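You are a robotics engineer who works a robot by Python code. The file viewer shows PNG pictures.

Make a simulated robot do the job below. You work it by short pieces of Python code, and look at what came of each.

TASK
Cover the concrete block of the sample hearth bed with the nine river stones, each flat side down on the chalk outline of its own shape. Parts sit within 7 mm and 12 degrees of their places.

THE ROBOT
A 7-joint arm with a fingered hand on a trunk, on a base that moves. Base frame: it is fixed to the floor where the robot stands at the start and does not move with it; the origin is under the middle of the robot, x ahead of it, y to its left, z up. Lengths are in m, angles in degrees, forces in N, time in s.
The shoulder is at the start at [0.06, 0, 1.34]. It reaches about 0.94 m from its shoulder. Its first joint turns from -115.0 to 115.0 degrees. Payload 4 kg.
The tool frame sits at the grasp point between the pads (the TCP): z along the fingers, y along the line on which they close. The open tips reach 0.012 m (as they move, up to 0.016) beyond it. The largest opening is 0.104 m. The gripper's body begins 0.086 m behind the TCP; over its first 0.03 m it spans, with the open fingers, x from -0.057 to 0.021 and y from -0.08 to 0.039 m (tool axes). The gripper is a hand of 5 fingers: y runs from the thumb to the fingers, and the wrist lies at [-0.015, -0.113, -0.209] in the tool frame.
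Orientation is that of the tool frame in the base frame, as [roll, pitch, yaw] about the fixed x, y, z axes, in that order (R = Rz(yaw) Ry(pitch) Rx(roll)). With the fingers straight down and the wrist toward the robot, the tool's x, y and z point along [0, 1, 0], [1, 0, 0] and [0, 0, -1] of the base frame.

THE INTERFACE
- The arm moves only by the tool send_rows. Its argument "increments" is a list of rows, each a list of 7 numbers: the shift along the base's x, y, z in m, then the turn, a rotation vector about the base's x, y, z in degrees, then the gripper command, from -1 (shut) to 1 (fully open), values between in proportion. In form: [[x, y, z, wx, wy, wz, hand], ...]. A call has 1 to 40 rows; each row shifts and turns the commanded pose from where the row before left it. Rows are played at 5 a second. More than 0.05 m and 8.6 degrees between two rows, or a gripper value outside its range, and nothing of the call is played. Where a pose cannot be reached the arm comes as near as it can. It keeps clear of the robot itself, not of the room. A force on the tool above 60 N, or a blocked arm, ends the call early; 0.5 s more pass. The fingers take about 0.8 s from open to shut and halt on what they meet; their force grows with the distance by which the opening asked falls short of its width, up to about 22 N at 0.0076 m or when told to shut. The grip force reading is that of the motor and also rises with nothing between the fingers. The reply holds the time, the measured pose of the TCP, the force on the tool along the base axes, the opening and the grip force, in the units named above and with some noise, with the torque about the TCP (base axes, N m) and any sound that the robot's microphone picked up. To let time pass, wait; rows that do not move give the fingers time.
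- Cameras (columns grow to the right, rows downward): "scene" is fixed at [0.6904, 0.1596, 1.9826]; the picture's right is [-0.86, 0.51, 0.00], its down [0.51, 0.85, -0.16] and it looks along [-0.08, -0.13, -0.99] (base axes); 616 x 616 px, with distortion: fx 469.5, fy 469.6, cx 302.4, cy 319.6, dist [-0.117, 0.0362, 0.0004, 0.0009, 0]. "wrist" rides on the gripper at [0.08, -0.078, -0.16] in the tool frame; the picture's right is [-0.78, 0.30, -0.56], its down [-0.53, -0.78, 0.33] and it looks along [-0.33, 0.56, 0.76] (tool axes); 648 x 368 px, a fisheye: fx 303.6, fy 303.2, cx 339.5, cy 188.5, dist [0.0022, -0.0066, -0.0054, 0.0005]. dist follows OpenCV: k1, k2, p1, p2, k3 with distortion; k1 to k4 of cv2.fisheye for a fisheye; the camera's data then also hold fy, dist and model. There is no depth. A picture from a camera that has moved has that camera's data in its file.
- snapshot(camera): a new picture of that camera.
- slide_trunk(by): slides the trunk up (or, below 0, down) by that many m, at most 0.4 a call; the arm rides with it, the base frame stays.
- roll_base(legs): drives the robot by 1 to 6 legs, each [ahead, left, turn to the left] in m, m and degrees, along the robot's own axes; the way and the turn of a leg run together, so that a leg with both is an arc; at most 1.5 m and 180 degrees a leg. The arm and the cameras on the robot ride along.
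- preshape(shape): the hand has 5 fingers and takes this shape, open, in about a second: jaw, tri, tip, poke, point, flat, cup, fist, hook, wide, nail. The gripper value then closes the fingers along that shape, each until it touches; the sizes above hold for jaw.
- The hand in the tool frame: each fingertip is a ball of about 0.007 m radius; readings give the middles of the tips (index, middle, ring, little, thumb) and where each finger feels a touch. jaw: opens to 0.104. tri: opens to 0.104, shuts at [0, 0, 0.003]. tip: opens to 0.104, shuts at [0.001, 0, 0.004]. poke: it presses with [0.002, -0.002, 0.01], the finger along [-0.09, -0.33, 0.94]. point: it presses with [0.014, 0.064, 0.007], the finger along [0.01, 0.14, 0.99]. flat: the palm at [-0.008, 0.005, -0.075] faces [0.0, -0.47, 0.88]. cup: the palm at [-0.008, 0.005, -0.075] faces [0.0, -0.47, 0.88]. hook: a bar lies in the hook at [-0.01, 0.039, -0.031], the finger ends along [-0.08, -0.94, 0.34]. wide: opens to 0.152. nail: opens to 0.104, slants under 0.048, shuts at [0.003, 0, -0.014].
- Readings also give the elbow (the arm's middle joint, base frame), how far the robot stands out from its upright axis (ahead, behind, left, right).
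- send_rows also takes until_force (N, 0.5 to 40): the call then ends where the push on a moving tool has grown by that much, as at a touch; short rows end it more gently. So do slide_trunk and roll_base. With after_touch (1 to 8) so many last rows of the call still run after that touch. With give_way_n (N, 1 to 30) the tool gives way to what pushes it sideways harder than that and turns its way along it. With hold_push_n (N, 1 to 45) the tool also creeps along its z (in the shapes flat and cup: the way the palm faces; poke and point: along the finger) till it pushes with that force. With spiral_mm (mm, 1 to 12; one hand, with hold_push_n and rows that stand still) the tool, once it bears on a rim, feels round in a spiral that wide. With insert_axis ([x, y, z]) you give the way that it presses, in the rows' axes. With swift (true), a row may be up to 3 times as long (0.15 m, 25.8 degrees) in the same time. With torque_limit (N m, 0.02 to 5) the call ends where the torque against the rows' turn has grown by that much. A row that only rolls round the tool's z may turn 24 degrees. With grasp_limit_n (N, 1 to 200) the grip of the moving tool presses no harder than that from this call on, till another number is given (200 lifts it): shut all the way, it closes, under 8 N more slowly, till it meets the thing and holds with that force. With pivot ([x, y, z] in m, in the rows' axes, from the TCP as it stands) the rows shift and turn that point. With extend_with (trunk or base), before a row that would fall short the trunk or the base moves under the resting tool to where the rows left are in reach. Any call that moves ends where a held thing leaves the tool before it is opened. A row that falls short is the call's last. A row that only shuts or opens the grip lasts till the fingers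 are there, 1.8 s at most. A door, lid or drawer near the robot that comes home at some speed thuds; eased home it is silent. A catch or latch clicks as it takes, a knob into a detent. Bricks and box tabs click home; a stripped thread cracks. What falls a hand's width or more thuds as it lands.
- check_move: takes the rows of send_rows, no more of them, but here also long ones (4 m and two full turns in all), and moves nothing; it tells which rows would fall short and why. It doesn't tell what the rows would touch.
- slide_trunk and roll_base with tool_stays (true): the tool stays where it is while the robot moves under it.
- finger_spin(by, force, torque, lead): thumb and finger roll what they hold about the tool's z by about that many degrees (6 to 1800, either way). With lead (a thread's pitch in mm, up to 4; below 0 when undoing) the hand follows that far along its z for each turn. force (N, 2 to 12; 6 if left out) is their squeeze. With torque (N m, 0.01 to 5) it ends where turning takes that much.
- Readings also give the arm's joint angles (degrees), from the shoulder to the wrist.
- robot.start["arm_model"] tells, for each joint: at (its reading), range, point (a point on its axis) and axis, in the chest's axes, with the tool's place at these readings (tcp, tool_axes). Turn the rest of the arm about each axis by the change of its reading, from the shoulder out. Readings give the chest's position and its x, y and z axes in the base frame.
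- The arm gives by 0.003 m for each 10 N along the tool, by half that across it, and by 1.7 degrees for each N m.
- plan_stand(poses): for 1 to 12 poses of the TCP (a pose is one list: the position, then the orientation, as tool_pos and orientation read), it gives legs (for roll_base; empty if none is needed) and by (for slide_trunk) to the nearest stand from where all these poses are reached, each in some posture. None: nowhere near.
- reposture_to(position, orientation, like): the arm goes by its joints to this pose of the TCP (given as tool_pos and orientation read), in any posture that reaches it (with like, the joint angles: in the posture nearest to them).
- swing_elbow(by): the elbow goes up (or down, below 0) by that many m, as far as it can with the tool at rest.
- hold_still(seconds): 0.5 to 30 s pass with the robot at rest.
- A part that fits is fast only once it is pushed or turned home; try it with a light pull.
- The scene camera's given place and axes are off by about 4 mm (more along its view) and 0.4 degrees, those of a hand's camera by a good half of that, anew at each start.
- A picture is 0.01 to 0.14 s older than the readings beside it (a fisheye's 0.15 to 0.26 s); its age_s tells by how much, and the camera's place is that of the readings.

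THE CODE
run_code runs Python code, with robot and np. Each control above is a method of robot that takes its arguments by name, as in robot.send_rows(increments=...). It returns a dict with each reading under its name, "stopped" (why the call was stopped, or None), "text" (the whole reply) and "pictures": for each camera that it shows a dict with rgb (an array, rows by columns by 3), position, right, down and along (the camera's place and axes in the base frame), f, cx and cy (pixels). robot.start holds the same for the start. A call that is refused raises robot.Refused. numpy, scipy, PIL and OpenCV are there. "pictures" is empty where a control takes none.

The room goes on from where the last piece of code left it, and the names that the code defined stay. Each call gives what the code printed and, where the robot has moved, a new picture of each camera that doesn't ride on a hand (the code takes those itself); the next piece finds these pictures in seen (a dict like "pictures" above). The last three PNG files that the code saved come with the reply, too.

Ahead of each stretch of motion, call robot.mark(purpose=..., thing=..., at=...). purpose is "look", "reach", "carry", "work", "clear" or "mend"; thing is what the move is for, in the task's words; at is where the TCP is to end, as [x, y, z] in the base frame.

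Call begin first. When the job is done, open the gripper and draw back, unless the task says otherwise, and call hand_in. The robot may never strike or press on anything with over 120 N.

Request:
begin()

```text
The code runs in /workdir/runs/start0.
clock: 0.0
tool_pos: [0.3238, -0.323, 1.0935]
orientation: [-179.9, 0.0, 90.0]
ft_force: [-0.2, 0.4, 0.5]
wrist_torque: [0.02, 0.02, -0.01]
grip_width: 0.1038
grasp_force: 0.1
shape: jaw
fingertips: [[0.0058, 0.0574, 0.0038], [-0.0109, 0.0587, 0.0039], [-0.0279, 0.0591, 0.0002], [-0.0434, 0.0574, -0.0195], [-0.0001, -0.0583, 0.0021]]
joint angles: [22.8, 53.9, -53.5, 116.3, -80.6, -68.9, 44.0]
elbow: [0.3211, -0.1096, 1.545]
trunk travel left (down, up): [-0.92, 0.07]
robot x, y, heading: [-0.0014, 0.0034, -0.1]
stands out: [0.403, 0.276, 0.276, 0.392]
chest position: [0.0018, -0.0002, 1.3388]
chest axes: [[1.0, 0.0, -0.0012], [0.0, 1.0, 0.0004], [0.0012, -0.0004, 1.0]]
at 0 s; pictures: scene
```

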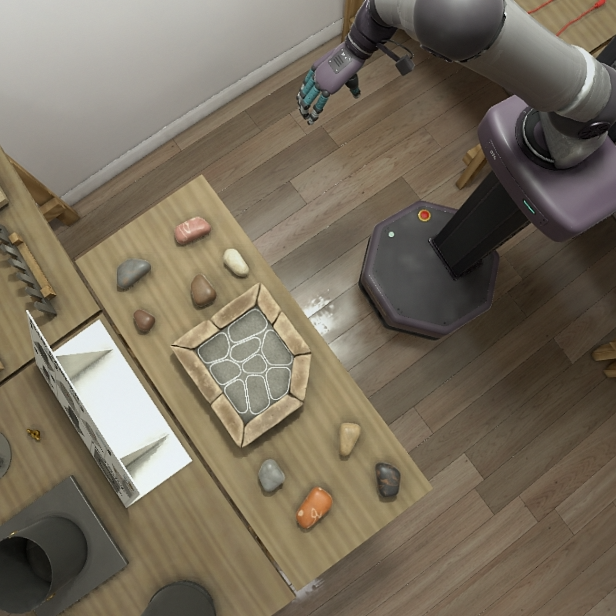

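```python
import numpy as np, cv2, os
from PIL import Image
print(robot.start.keys())
print(robot.start['text'])
print(robot.start['arm_model'])
p=robot.start['pictures']['scene']
print({k:v for k,v in p.items() if k!='rgb'})
ims=[robot.snapshot(camera='scene') for i in range(1)]
print(ims[0].keys()); print(ims[0]['text'])
w=robot.snapshot(camera='wrist')
print({k:v for k,v in w['pictures']['wrist'].items() if k!='rgb'})
Image.fromarray(w['pictures']['wrist']['rgb']).save('w0.png')
im=p['rgb']
Image.fromarray(im[160:600,60:450]).resize((390*3,440*3),Image.BICUBIC).save('s0.png')
```

```text
dict_keys(['stopped', 'text', 'clock', 'tool_pos', 'orientation', 'ft_force', 'wrist_torque', 'grip_width', 'grasp_force', 'shape', 'fingertips', 'joint angles', 'elbow', 'trunk travel left (down, up)', 'robot x, y, heading', 'stands out', 'chest position', 'chest axes', 'pictures', 'arm_model'])
clock: 0.0
tool_pos: [0.3238, -0.323, 1.0935]
orientation: [-179.9, 0.0, 90.0]
ft_force: [-0.2, 0.4, 0.5]
wrist_torque: [0.02, 0.02, -0.01]
grip_width: 0.1038
grasp_force: 0.1
shape: jaw
fingertips: [[0.0058, 0.0574, 0.0038], [-0.0109, 0.0587, 0.0039], [-0.0279, 0.0591, 0.0002], [-0.0434, 0.0574, -0.0195], [-0.0001, -0.0583, 0.0021]]
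joint angles: [22.8, 53.9, -53.5, 116.3, -80.6, -68.9, 44.0]
elbow: [0.3211, -0.1096, 1.545]
trunk travel left (down, up): [-0.92, 0.07]
robot x, y, heading: [-0.0014, 0.0034, -0.1]
stands out: [0.403, 0.276, 0.276, 0.392]
chest position: [0.0018, -0.0002, 1.3388]
chest axes: [[1.0, 0.0, -0.0012], [0.0, 1.0, 0.0004], [0.0012, -0.0004, 1.0]]
{'at': [22.84, 53.87, -53.48, 116.26, -80.58, -68.87, 43.99], 'range': [[-112.0, 112.0], [-18.0, 155.0], [-147.0, 147.0], [2.0, 152.0], [-164.0, 164.0], [-115.0, 115.0], [-172.0, 172.0]], 'point': [[0.0585, 0.0005, -0.0998], [0.0584, 0.0006, 0.0002], [0.1365, -0.0323, 0.0622], [0.3187, -0.1091, 0.2069], [0.2831, -0.1817, 0.1294], [0.2073, -0.3359, -0.0353], [0.2495, -0.3359, -0.0911]], 'axis': [[0.0012, -0.0004, -1.0], [0.3882, 0.9216, 0.0001], [0.7437, -0.3133, 0.5906], [0.6685, 0.3642, -0.6485], [-0.3183, -0.648, -0.692], [-0.5537, 0.7195, -0.4191], [0.603, -0.0006, -0.7978]], 'slides': [False, False, False, False, False, False, False], 'tcp': [0.3211, -0.321, -0.2444], 'tool_axes': [[0.0005, 1.0, -0.0004], [1.0, -0.0005, 0.0014], [0.0014, -0.0004, -1.0]]}
{'position': array([0.6904, 0.1596, 1.9826]), 'right': array([-0.8593,  0.5115,  0.    ]), 'down': array([ 0.5053,  0.8488, -0.1556]), 'along': array([-0.0796, -0.1337, -0.9878]), 'f': 469.5, 'cx': 302.4, 'cy': 319.6, 'fy': 469.6, 'dist': array([-0.117 ,  0.0362,  0.0004,  0.0009,  0.    ]), 'model': 'radial', 'age_s': 0.029}
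dict_keys(['stopped', 'text', 'taken', 'pictures'])
taken
{'position': array([ 0.2459, -0.2405,  1.2532]), 'right': array([ 0.2961, -0.7777,  0.5546]), 'down': array([-0.7773, -0.5336, -0.3333]), 'along': array([ 0.5551, -0.3324, -0.7625]), 'f': 303.6, 'cx': 339.5, 'cy': 188.5, 'fy': 303.2, 'dist': array([ 0.0022, -0.0066, -0.0054,  0.0005]), 'model': 'fisheye', 'age_s': 0.211}
at 0 s; pictures: w0.png, s0.png
```

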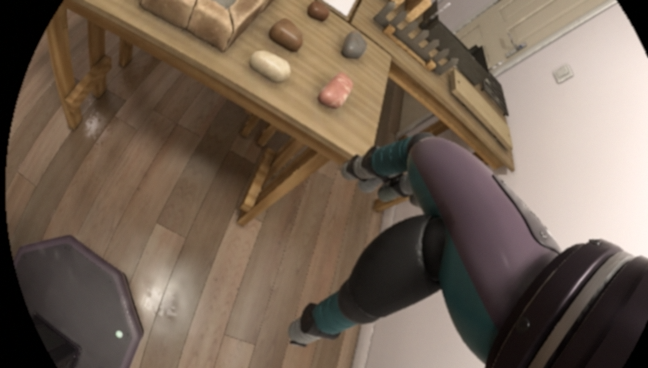

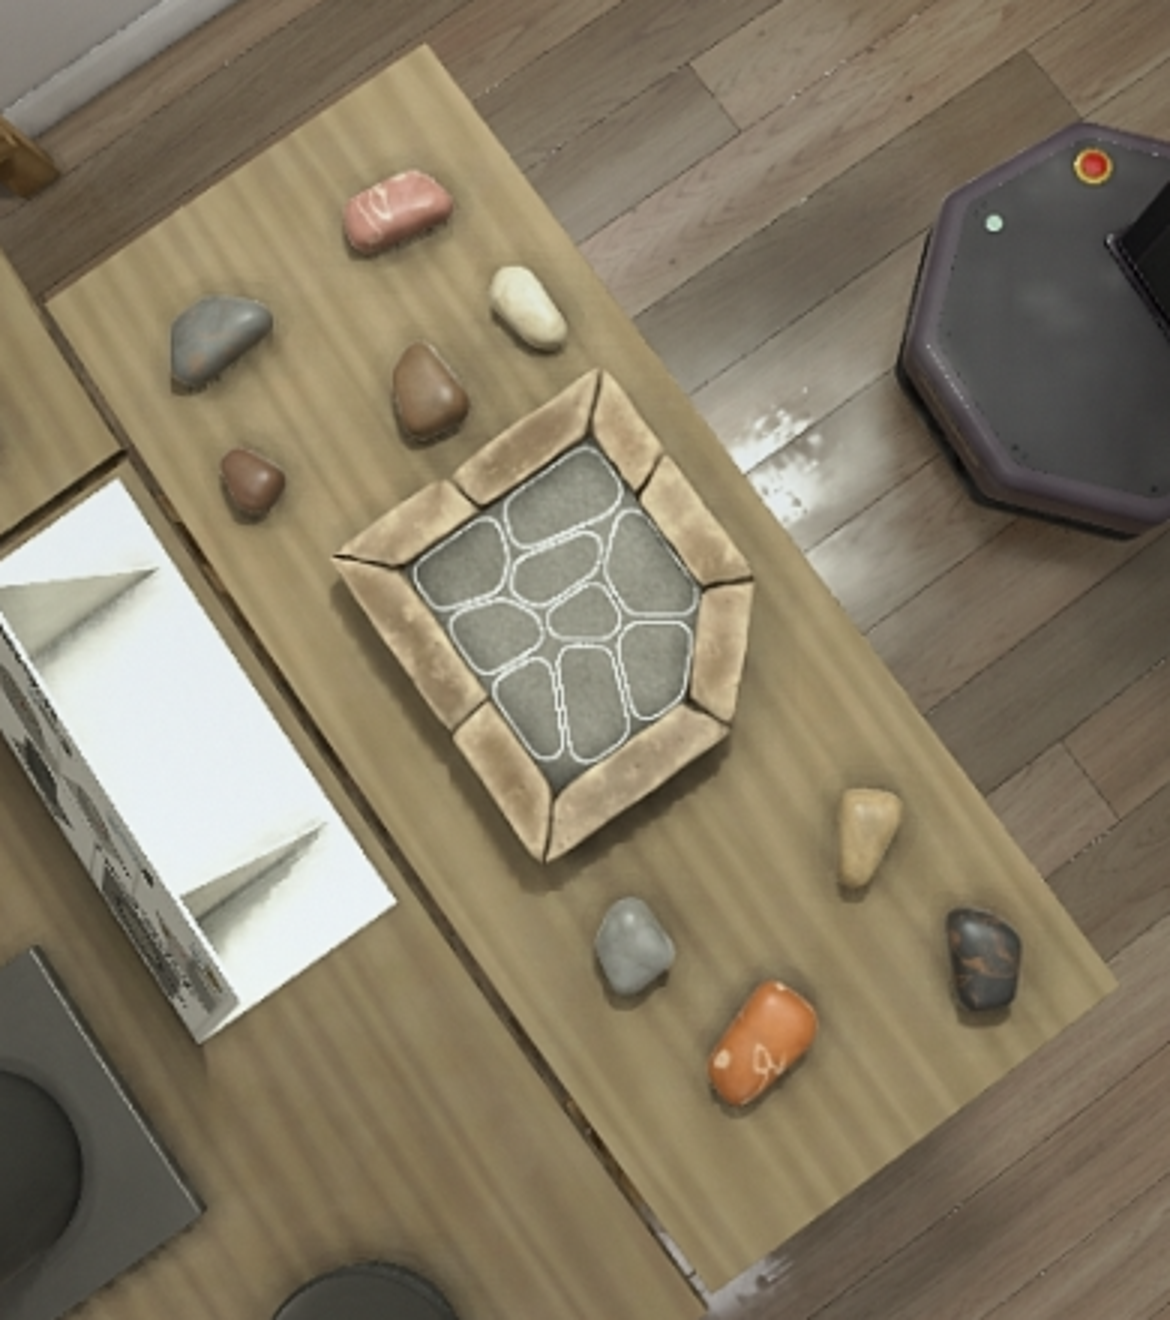

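```python
import pickle
def snapavg(cam,n=8):
    ps=[robot.snapshot(camera=cam)['pictures'][cam] for i in range(n)]
    p=dict(ps[-1]); p['rgb']=np.mean([q['rgb'].astype(np.float32) for q in ps],0)
    for k in ['position','right','down','along']:
        p[k]=np.mean([q[k] for q in ps],0)
    p['std']=np.std([q['rgb'].astype(np.float32) for q in ps],0).mean()
    return p
S0=snapavg('scene',16); W0=snapavg('wrist',8)
print(S0['std'],W0['std'])
def Rcam(p): 
    R=np.array([p['right'],p['down'],p['along']]); U,_,V=np.linalg.svd(R); return U@V
def proj(p,X):
    X=np.asarray(X,float); sh=X.shape[:-1]
    c=(X.reshape(-1,3)-p['position'])@Rcam(p).T
    d=p['dist']
    if p['model']=='fisheye':
        r=np.hypot(c[:,0],c[:,1]); th=np.arctan2(r,c[:,2])
        td=th*(1+d[0]*th**2+d[1]*th**4+d[2]*th**6+d[3]*th**8)
        x=c[:,0]/np.maximum(r,1e-12)*td; y=c[:,1]/np.maximum(r,1e-12)*td
    else:
        a=c[:,0]/c[:,2]; b=c[:,1]/c[:,2]; r2=a*a+b*b
        k=1+d[0]*r2+d[1]*r2**2+d[4]*r2**3
        x=a*k+2*d[2]*a*b+d[3]*(r2+2*a*a); y=b*k+d[2]*(r2+2*b*b)+2*d[3]*a*b
    return np.stack([x*p['f']+p['cx'],y*p['fy']+p['cy']],-1).reshape(sh+(2,))
def ray(p,uv):
    uv=np.asarray(uv,float); sh=uv.shape[:-1]; uv=uv.reshape(-1,2)
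    x=(uv[:,0]-p['cx'])/p['f']; y=(uv[:,1]-p['cy'])/p['fy']; d=p['dist']
    if p['model']=='fisheye':
        td=np.hypot(x,y); th=td.copy()
        for i in range(20): th=td/(1+d[0]*th**2+d[1]*th**4+d[2]*th**6+d[3]*th**8)
        s=np.sin(th)/np.maximum(td,1e-12); c=np.stack([x*s,y*s,np.cos(th)],-1)
    else:
        a=x.copy();b=y.copy()
        for i in range(30):
            r2=a*a+b*b;k=1+d[0]*r2+d[1]*r2**2+d[4]*r2**3
            a=(x-2*d[2]*a*b-d[3]*(r2+2*a*a))/k; b=(y-d[2]*(r2+2*b*b)-2*d[3]*a*b)/k
        c=np.stack([a,b,np.ones_like(a)],-1); c/=np.linalg.norm(c,axis=1)[:,None]
    return (c@Rcam(p)).reshape(sh+(3,))
def onz(p,uv,z):
    r=ray(p,uv); t=(z-p['position'][2])/r[...,2]; return p['position']+r*t[...,None]
def tri(obs):
    A=np.zeros((3,3));b=np.zeros(3)
    for p,uv in obs:
        r=ray(p,uv); M=np.eye(3)-np.outer(r,r); A+=M;b+=M@p['position']
    X=np.linalg.solve(A,b)
    return X,[np.round(proj(p,X)-uv,1) for p,uv in obs]
def u8(a): return np.clip(a,0,255).astype(np.uint8)
def crop(p,x0,y0,x1,y1,s,fn=None,grid=10):
    im=cv2.resize(u8(p['rgb'][y0:y1,x0:x1]),None,fx=s,fy=s,interpolation=cv2.INTER_CUBIC)
    if grid:
        for x in range((x0//grid+1)*grid,x1,grid):
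            X=int((x-x0+.5)*s); cv2.line(im,(X,0),(X,8),(255,255,0),1); 
            if x%(2*grid)==0: cv2.putText(im,str(x),(X-12,20),0,.4,(255,255,0),1)
        for y in range((y0//grid+1)*grid,y1,grid):
            Y=int((y-y0+.5)*s); cv2.line(im,(0,Y),(8,Y),(255,255,0),1); 
            if y%(2*grid)==0: cv2.putText(im,str(y),(10,Y+4),0,.4,(255,255,0),1)
    if fn: Image.fromarray(im).save(fn)
    return im
crop(W0,120,0,420,180,5,'a.png')
crop(S0,100,165,300,365,6,'b.png')
crop(S0,160,270,330,460,7,'c.png')
```

```text
0.7288502 7.1351643
at 0 s; pictures: a.png, b.png, c.png
```

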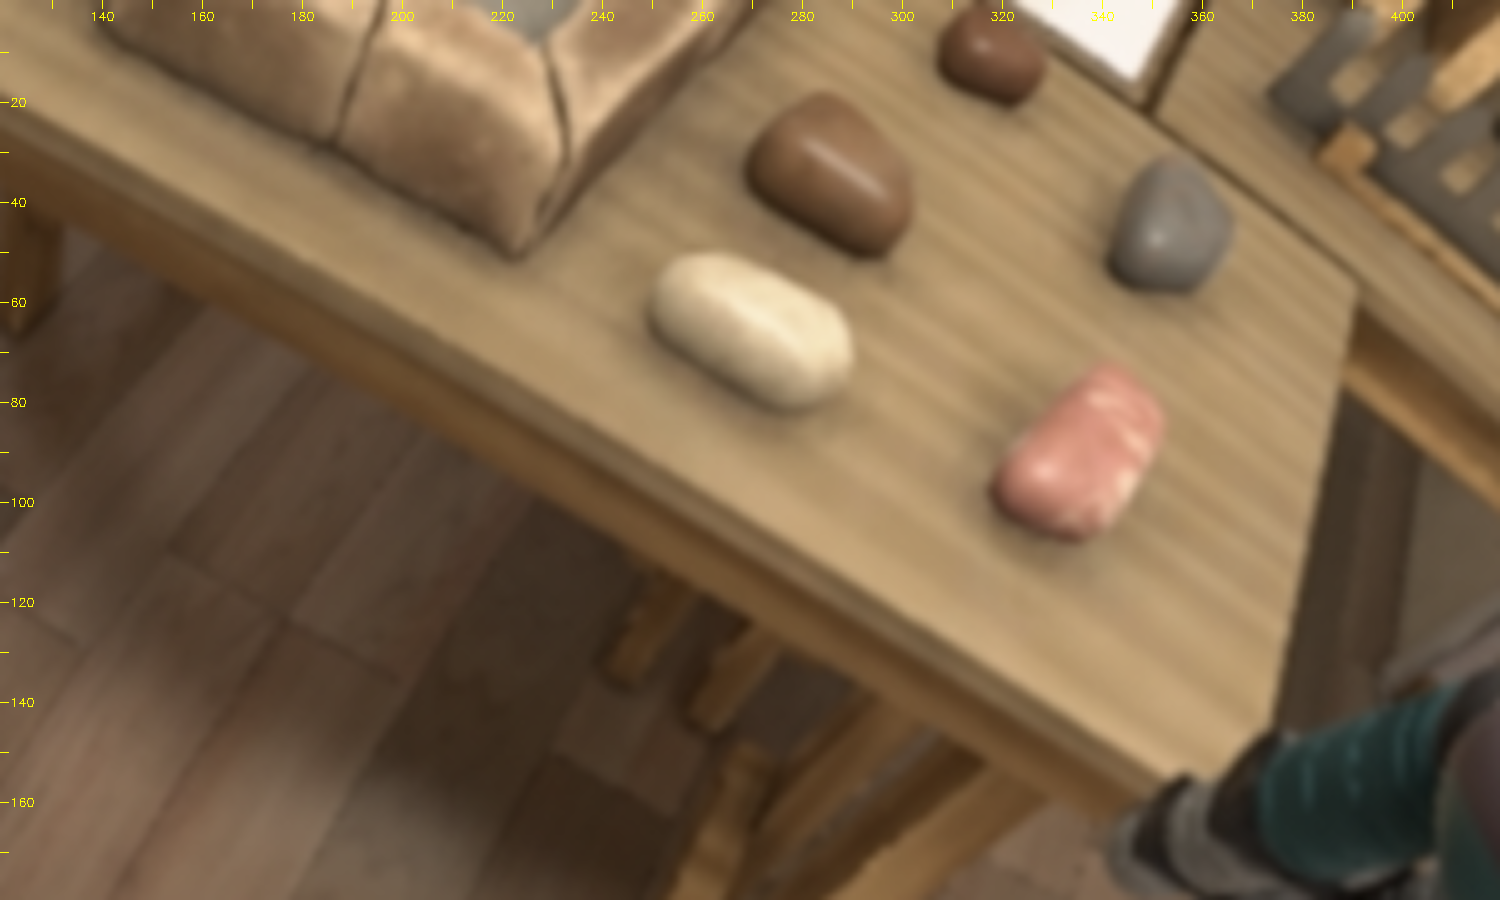

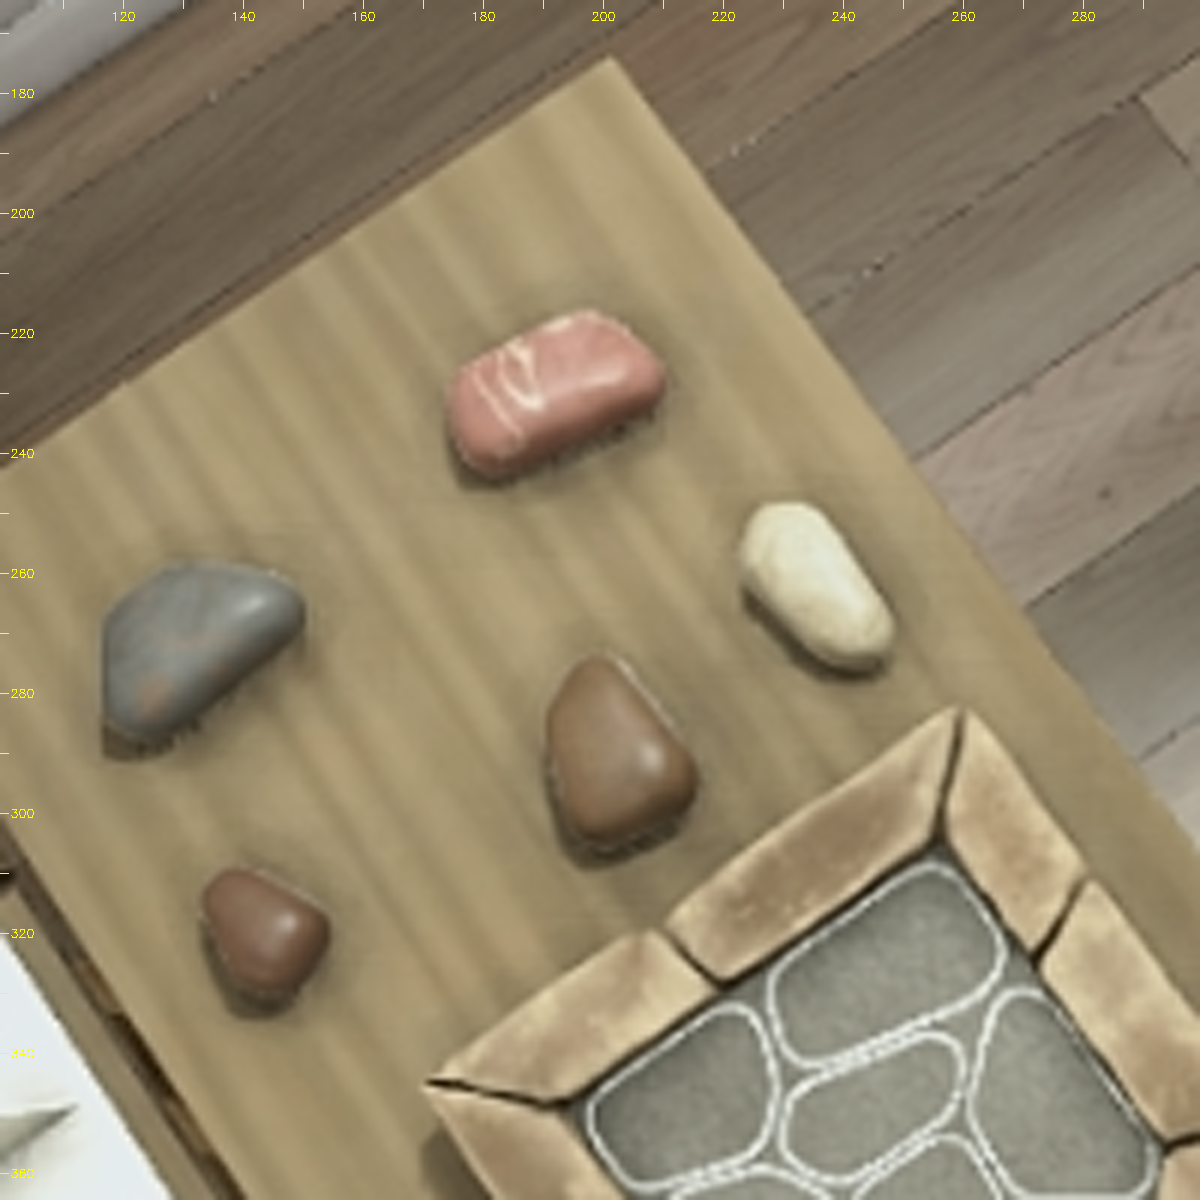

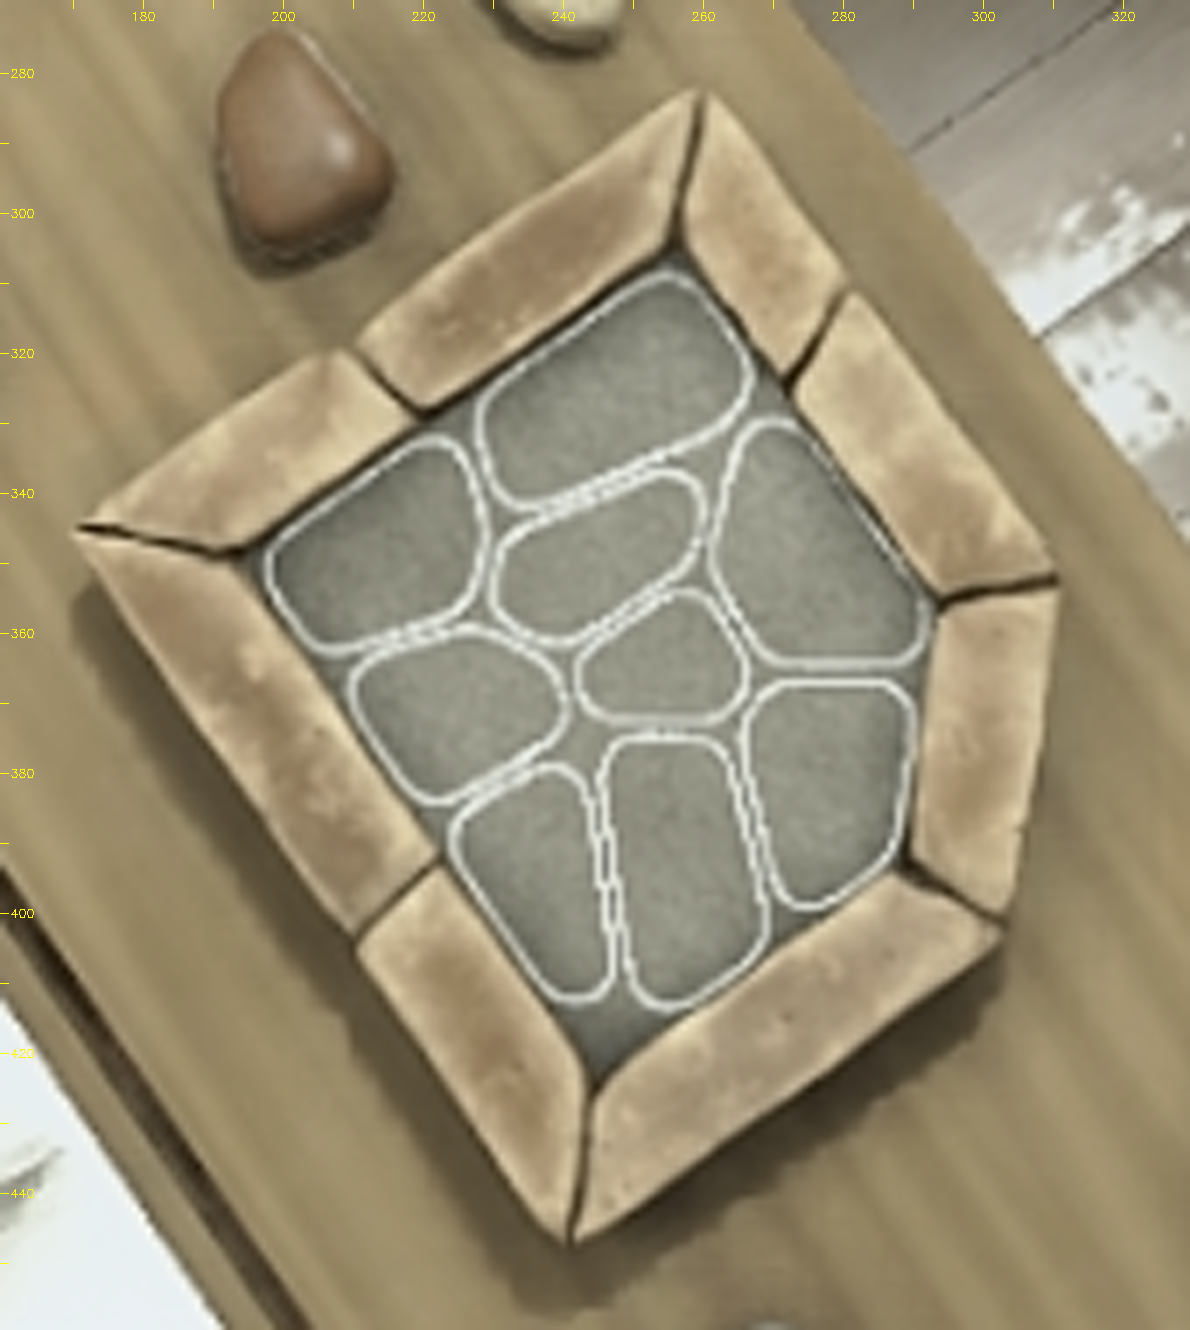

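```python
pts={'corner':((390.8,57.5),(75,260.5)),'cream':((269.5,65.5),(235.2,261.8)),'pink':((334.7,89.3),(191.7,229.6)),'brown':((285.3,34),(202.3,289.8)),'small':((317.5,10.3),(143.3,319.7)),'grey':((353,44.3),(131.5,272)),'kerbin':((228.5,9),(256,305)),'kerbout':((232.5,31),(259.5,283)),'white':((345.5,16.5),(99.7,319))}
for k,(a,b) in pts.items():
    X,e=tri([(W0,np.array(a)),(S0,np.array(b))]); print(k,X.round(4),e)
crop(S0,240,405,440,600,6,'b.png')
crop(S0,0,230,200,520,4,'c.png')
```

```text
corner [ 1.0225 -0.4227  0.8495] [array([0.7, 0.2]), array([0.5, 0.7])]
cream [ 0.6677 -0.1956  0.8684] [array([2.2, 0.3]), array([1.3, 1. ])]
pink [ 0.7216 -0.3246  0.8704] [array([1.8, 0.4]), array([1. , 1.1])]
brown [ 0.7714 -0.1748  0.8714] [array([1.9, 0.3]), array([1.2, 1. ])]
small [ 0.9322 -0.1855  0.8718] [array([1.1, 0.2]), array([0.9, 0.8])]
grey [ 0.9031 -0.307   0.8723] [array([1. , 0.3]), array([0.7, 0.8])]
kerbin [ 0.6789 -0.069   0.9132] [array([0.4, 0. ]), array([0.3, 0.2])]
kerbout [ 0.6443 -0.1092  0.907 ] [array([2.1, 0.2]), array([1.3, 0.8])]
white [ 1.0314 -0.2498  0.8548] [array([0.9, 0.2]), array([0.7, 0.7])]
at 0 s; pictures: b.png, c.png
```

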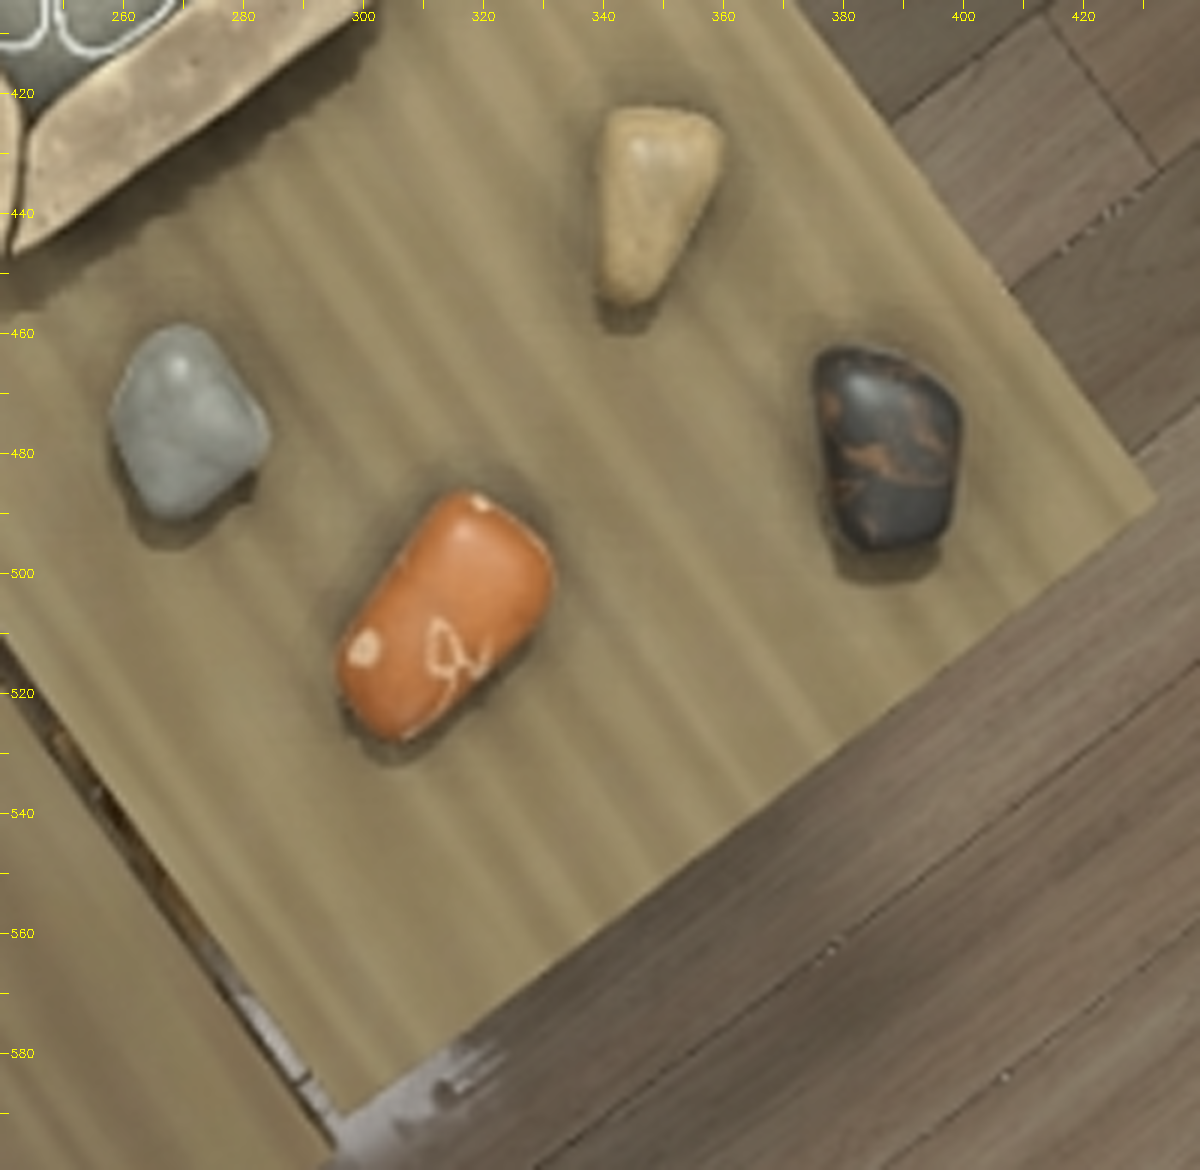

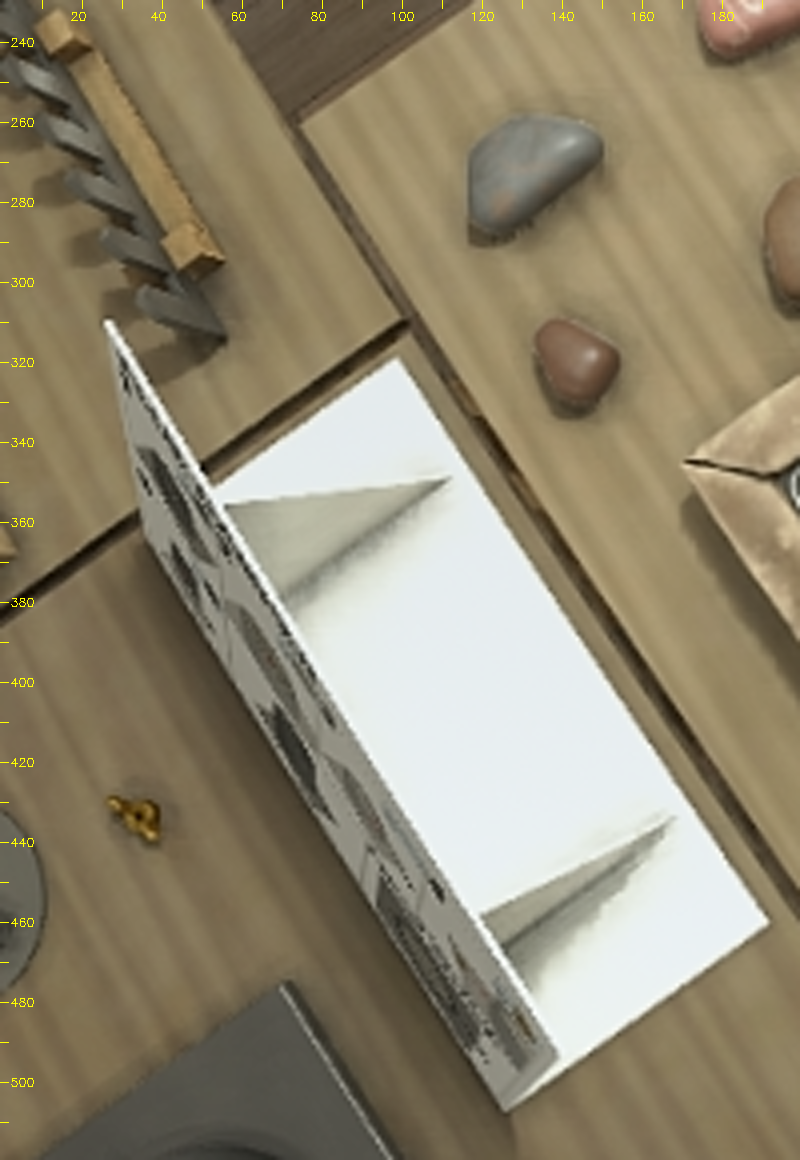

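```python
def ortho(p,z,x0,x1,y0,y1,res=0.0005,grid=0.05,interp=cv2.INTER_CUBIC):
    # picture: up=+x, left=+y
    xs=np.arange(x1,x0,-res); ys=np.arange(y1,y0,-res)
    XX,YY=np.meshgrid(xs,ys,indexing='ij')
    uv=proj(p,np.stack([XX,YY,np.full_like(XX,z)],-1)).astype(np.float32)
    im=cv2.remap(p['rgb'].astype(np.float32),uv[...,0],uv[...,1],interp)
    if not grid: return im
    im=u8(im).copy()
    for x in np.arange(np.ceil(x0/grid)*grid,x1,grid):
        r=int(round((x1-x)/res)); cv2.line(im,(0,r),(10,r),(255,255,0),1); cv2.putText(im,'%.2f'%x,(12,r+4),0,.4,(255,255,0),1)
    for y in np.arange(np.ceil(y0/grid)*grid,y1,grid):
        c=int(round((y1-y)/res)); cv2.line(im,(c,0),(c,10),(255,255,0),1); cv2.putText(im,'%.2f'%y,(c-14,22),0,.4,(255,255,0),1)
    return im
Image.fromarray(ortho(S0,0.865,0.5,1.1,-0.5,0.6,0.0007)).save('a.png')
Image.fromarray(ortho(S0,0.90,0.6,0.97,-0.14,0.25,0.00035)).save('b.png')
for uv in [(201.3,173.7),(75,260.5),(432.5,487),(296,591)]: print(onz(S0,np.array(uv),0.85))
```

```text
[ 0.62889419 -0.46089081  0.85      ]
[ 1.02271123 -0.42483429  0.85      ]
[0.5399067  0.50729722 0.85      ]
[0.93764607 0.54527047 0.85      ]
at 0 s; pictures: a.png, b.png
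```

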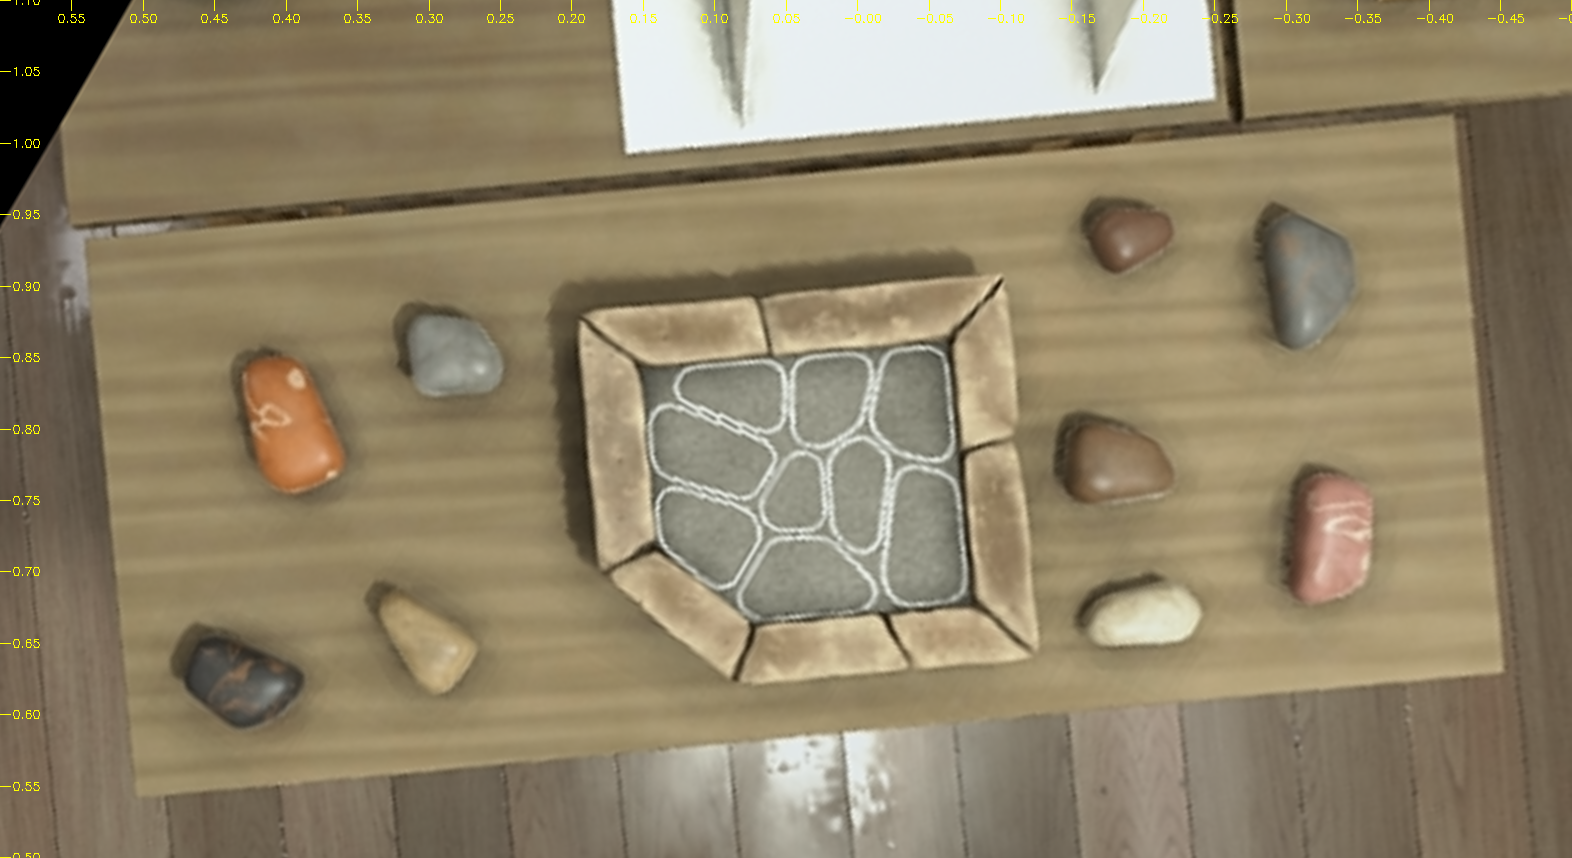

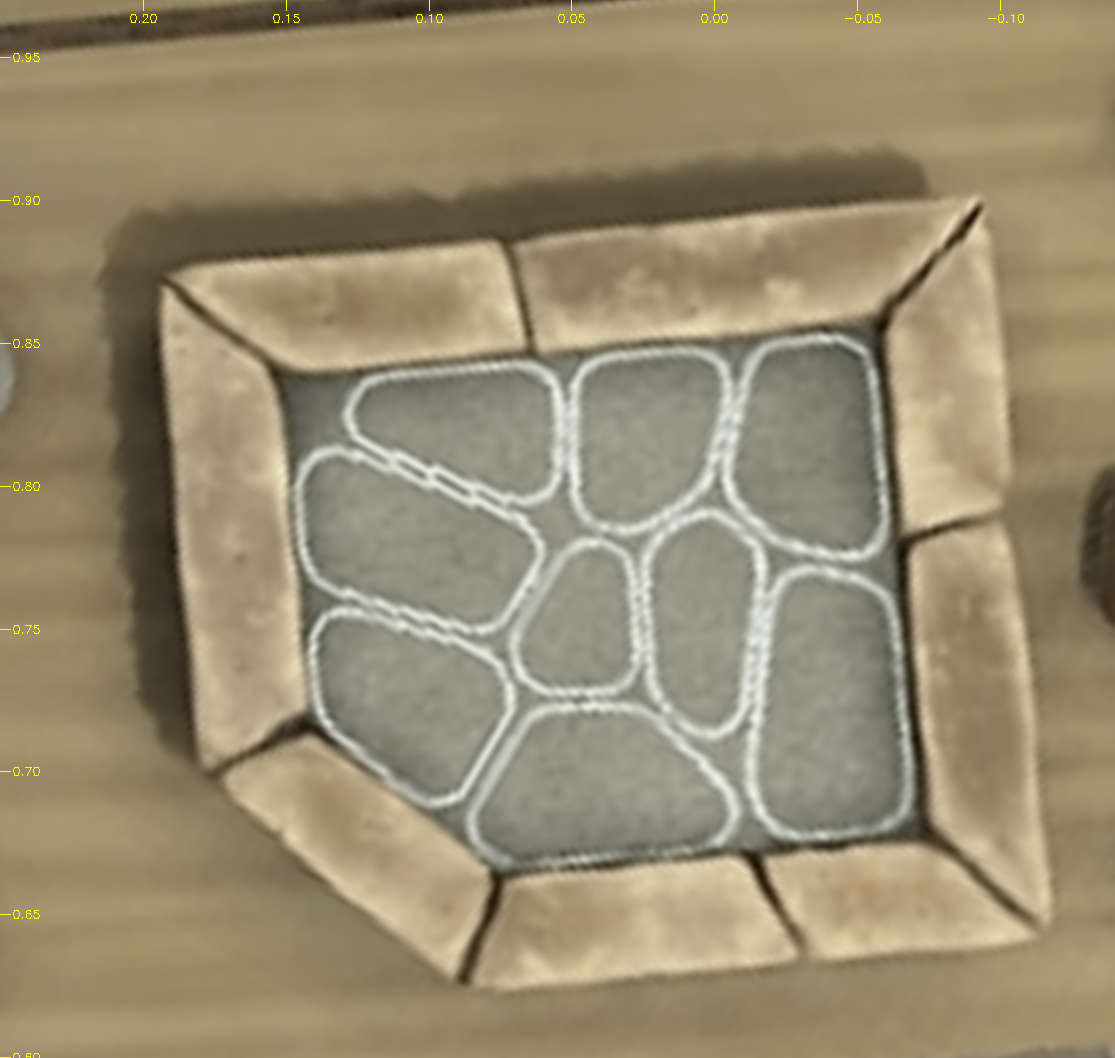

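```python
from scipy import ndimage as ndi, optimize as opt
def samp(p,X,order=3):
    uv=proj(p,X); 
    return np.stack([ndi.map_coordinates(p['rgb'][...,c],[uv[...,1],uv[...,0]],order=order,mode='nearest') for c in range(3)],-1)
ZB=0.90
seeds={'A':(0.822,0.085),'B':(0.818,0.023),'C':(0.815,-0.032),'D':(0.782,0.105),'E':(0.752,0.047),'F':(0.753,0.003),'G':(0.724,-0.04),'H':(0.725,0.107),'I':(0.693,0.04)}
ang=np.linspace(0,2*np.pi,120,endpoint=False)
OUT={}
for k,c in seeds.items():
    rs=np.arange(0.008,0.06,0.0002)
    X=np.stack([c[0]+np.outer(np.cos(ang),rs),c[1]+np.outer(np.sin(ang),rs),np.full((len(ang),len(rs)),ZB)],-1)
    v=samp(S0,X)[...,2]
    r=[]
    for row in v:
        base=np.minimum.accumulate(row)
        ok=np.where((row[1:-1]>base[1:-1]+35)&(row[1:-1]>=row[2:])&(row[1:-1]>=row[:-2]))[0]
        i=ok[0]+1
        # half-height inner edge
        h=(row[i]+np.median(row[max(0,i-30):max(1,i-15)]))/2
        j=i
        while row[j]>h: j-=1
        r.append(rs[j]+0.0002*(h-row[j])/(row[j+1]-row[j]))
    r=np.array(r)
    P=np.stack([c[0]+r*np.cos(ang),c[1]+r*np.sin(ang)],-1)
    P=ndi.gaussian_filter1d(P,1,axis=0,mode='wrap')
    t=np.roll(P,-1,0)-np.roll(P,1,0); n=np.stack([t[:,1],-t[:,0]],-1); n/=np.linalg.norm(n,axis=1)[:,None]
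    OUT[k]=P+0.0016*n
def drawpoly(im,P,x1,y1,res,col,th=1):
    q=np.stack([(y1-P[:,1])/res,(x1-P[:,0])/res],-1)
    cv2.polylines(im,[np.round(q*16).astype(np.int32)],True,col,th,cv2.LINE_AA,4)
im=ortho(S0,ZB,0.6,0.97,-0.14,0.25,0.00035)
for k,P in OUT.items(): drawpoly(im,P,0.97,0.25,0.00035,(255,0,0))
Image.fromarray(im).save('a.png')
SC={'orange':(0.804,0.396),'lgrey':(0.852,0.283),'black':(0.622,0.43),'tan':(0.65,0.30),'small':(0.933,-0.19),'grey':(0.906,-0.314),'brown':(0.777,-0.182),'pink':(0.723,-0.331),'cream':(0.67,-0.198)}
tiles=[ortho(S0,0.865,c[0]-0.06,c[0]+0.06-1e-6,c[1]-0.06,c[1]+0.06-1e-6,0.0003,grid=0.02)[:400,:400] for c in SC.values()]
Image.fromarray(np.vstack([np.hstack(tiles[i*3:i*3+3]) for i in range(3)])).save('b.png')
```

```text
at 0 s; pictures: a.png, b.png
```

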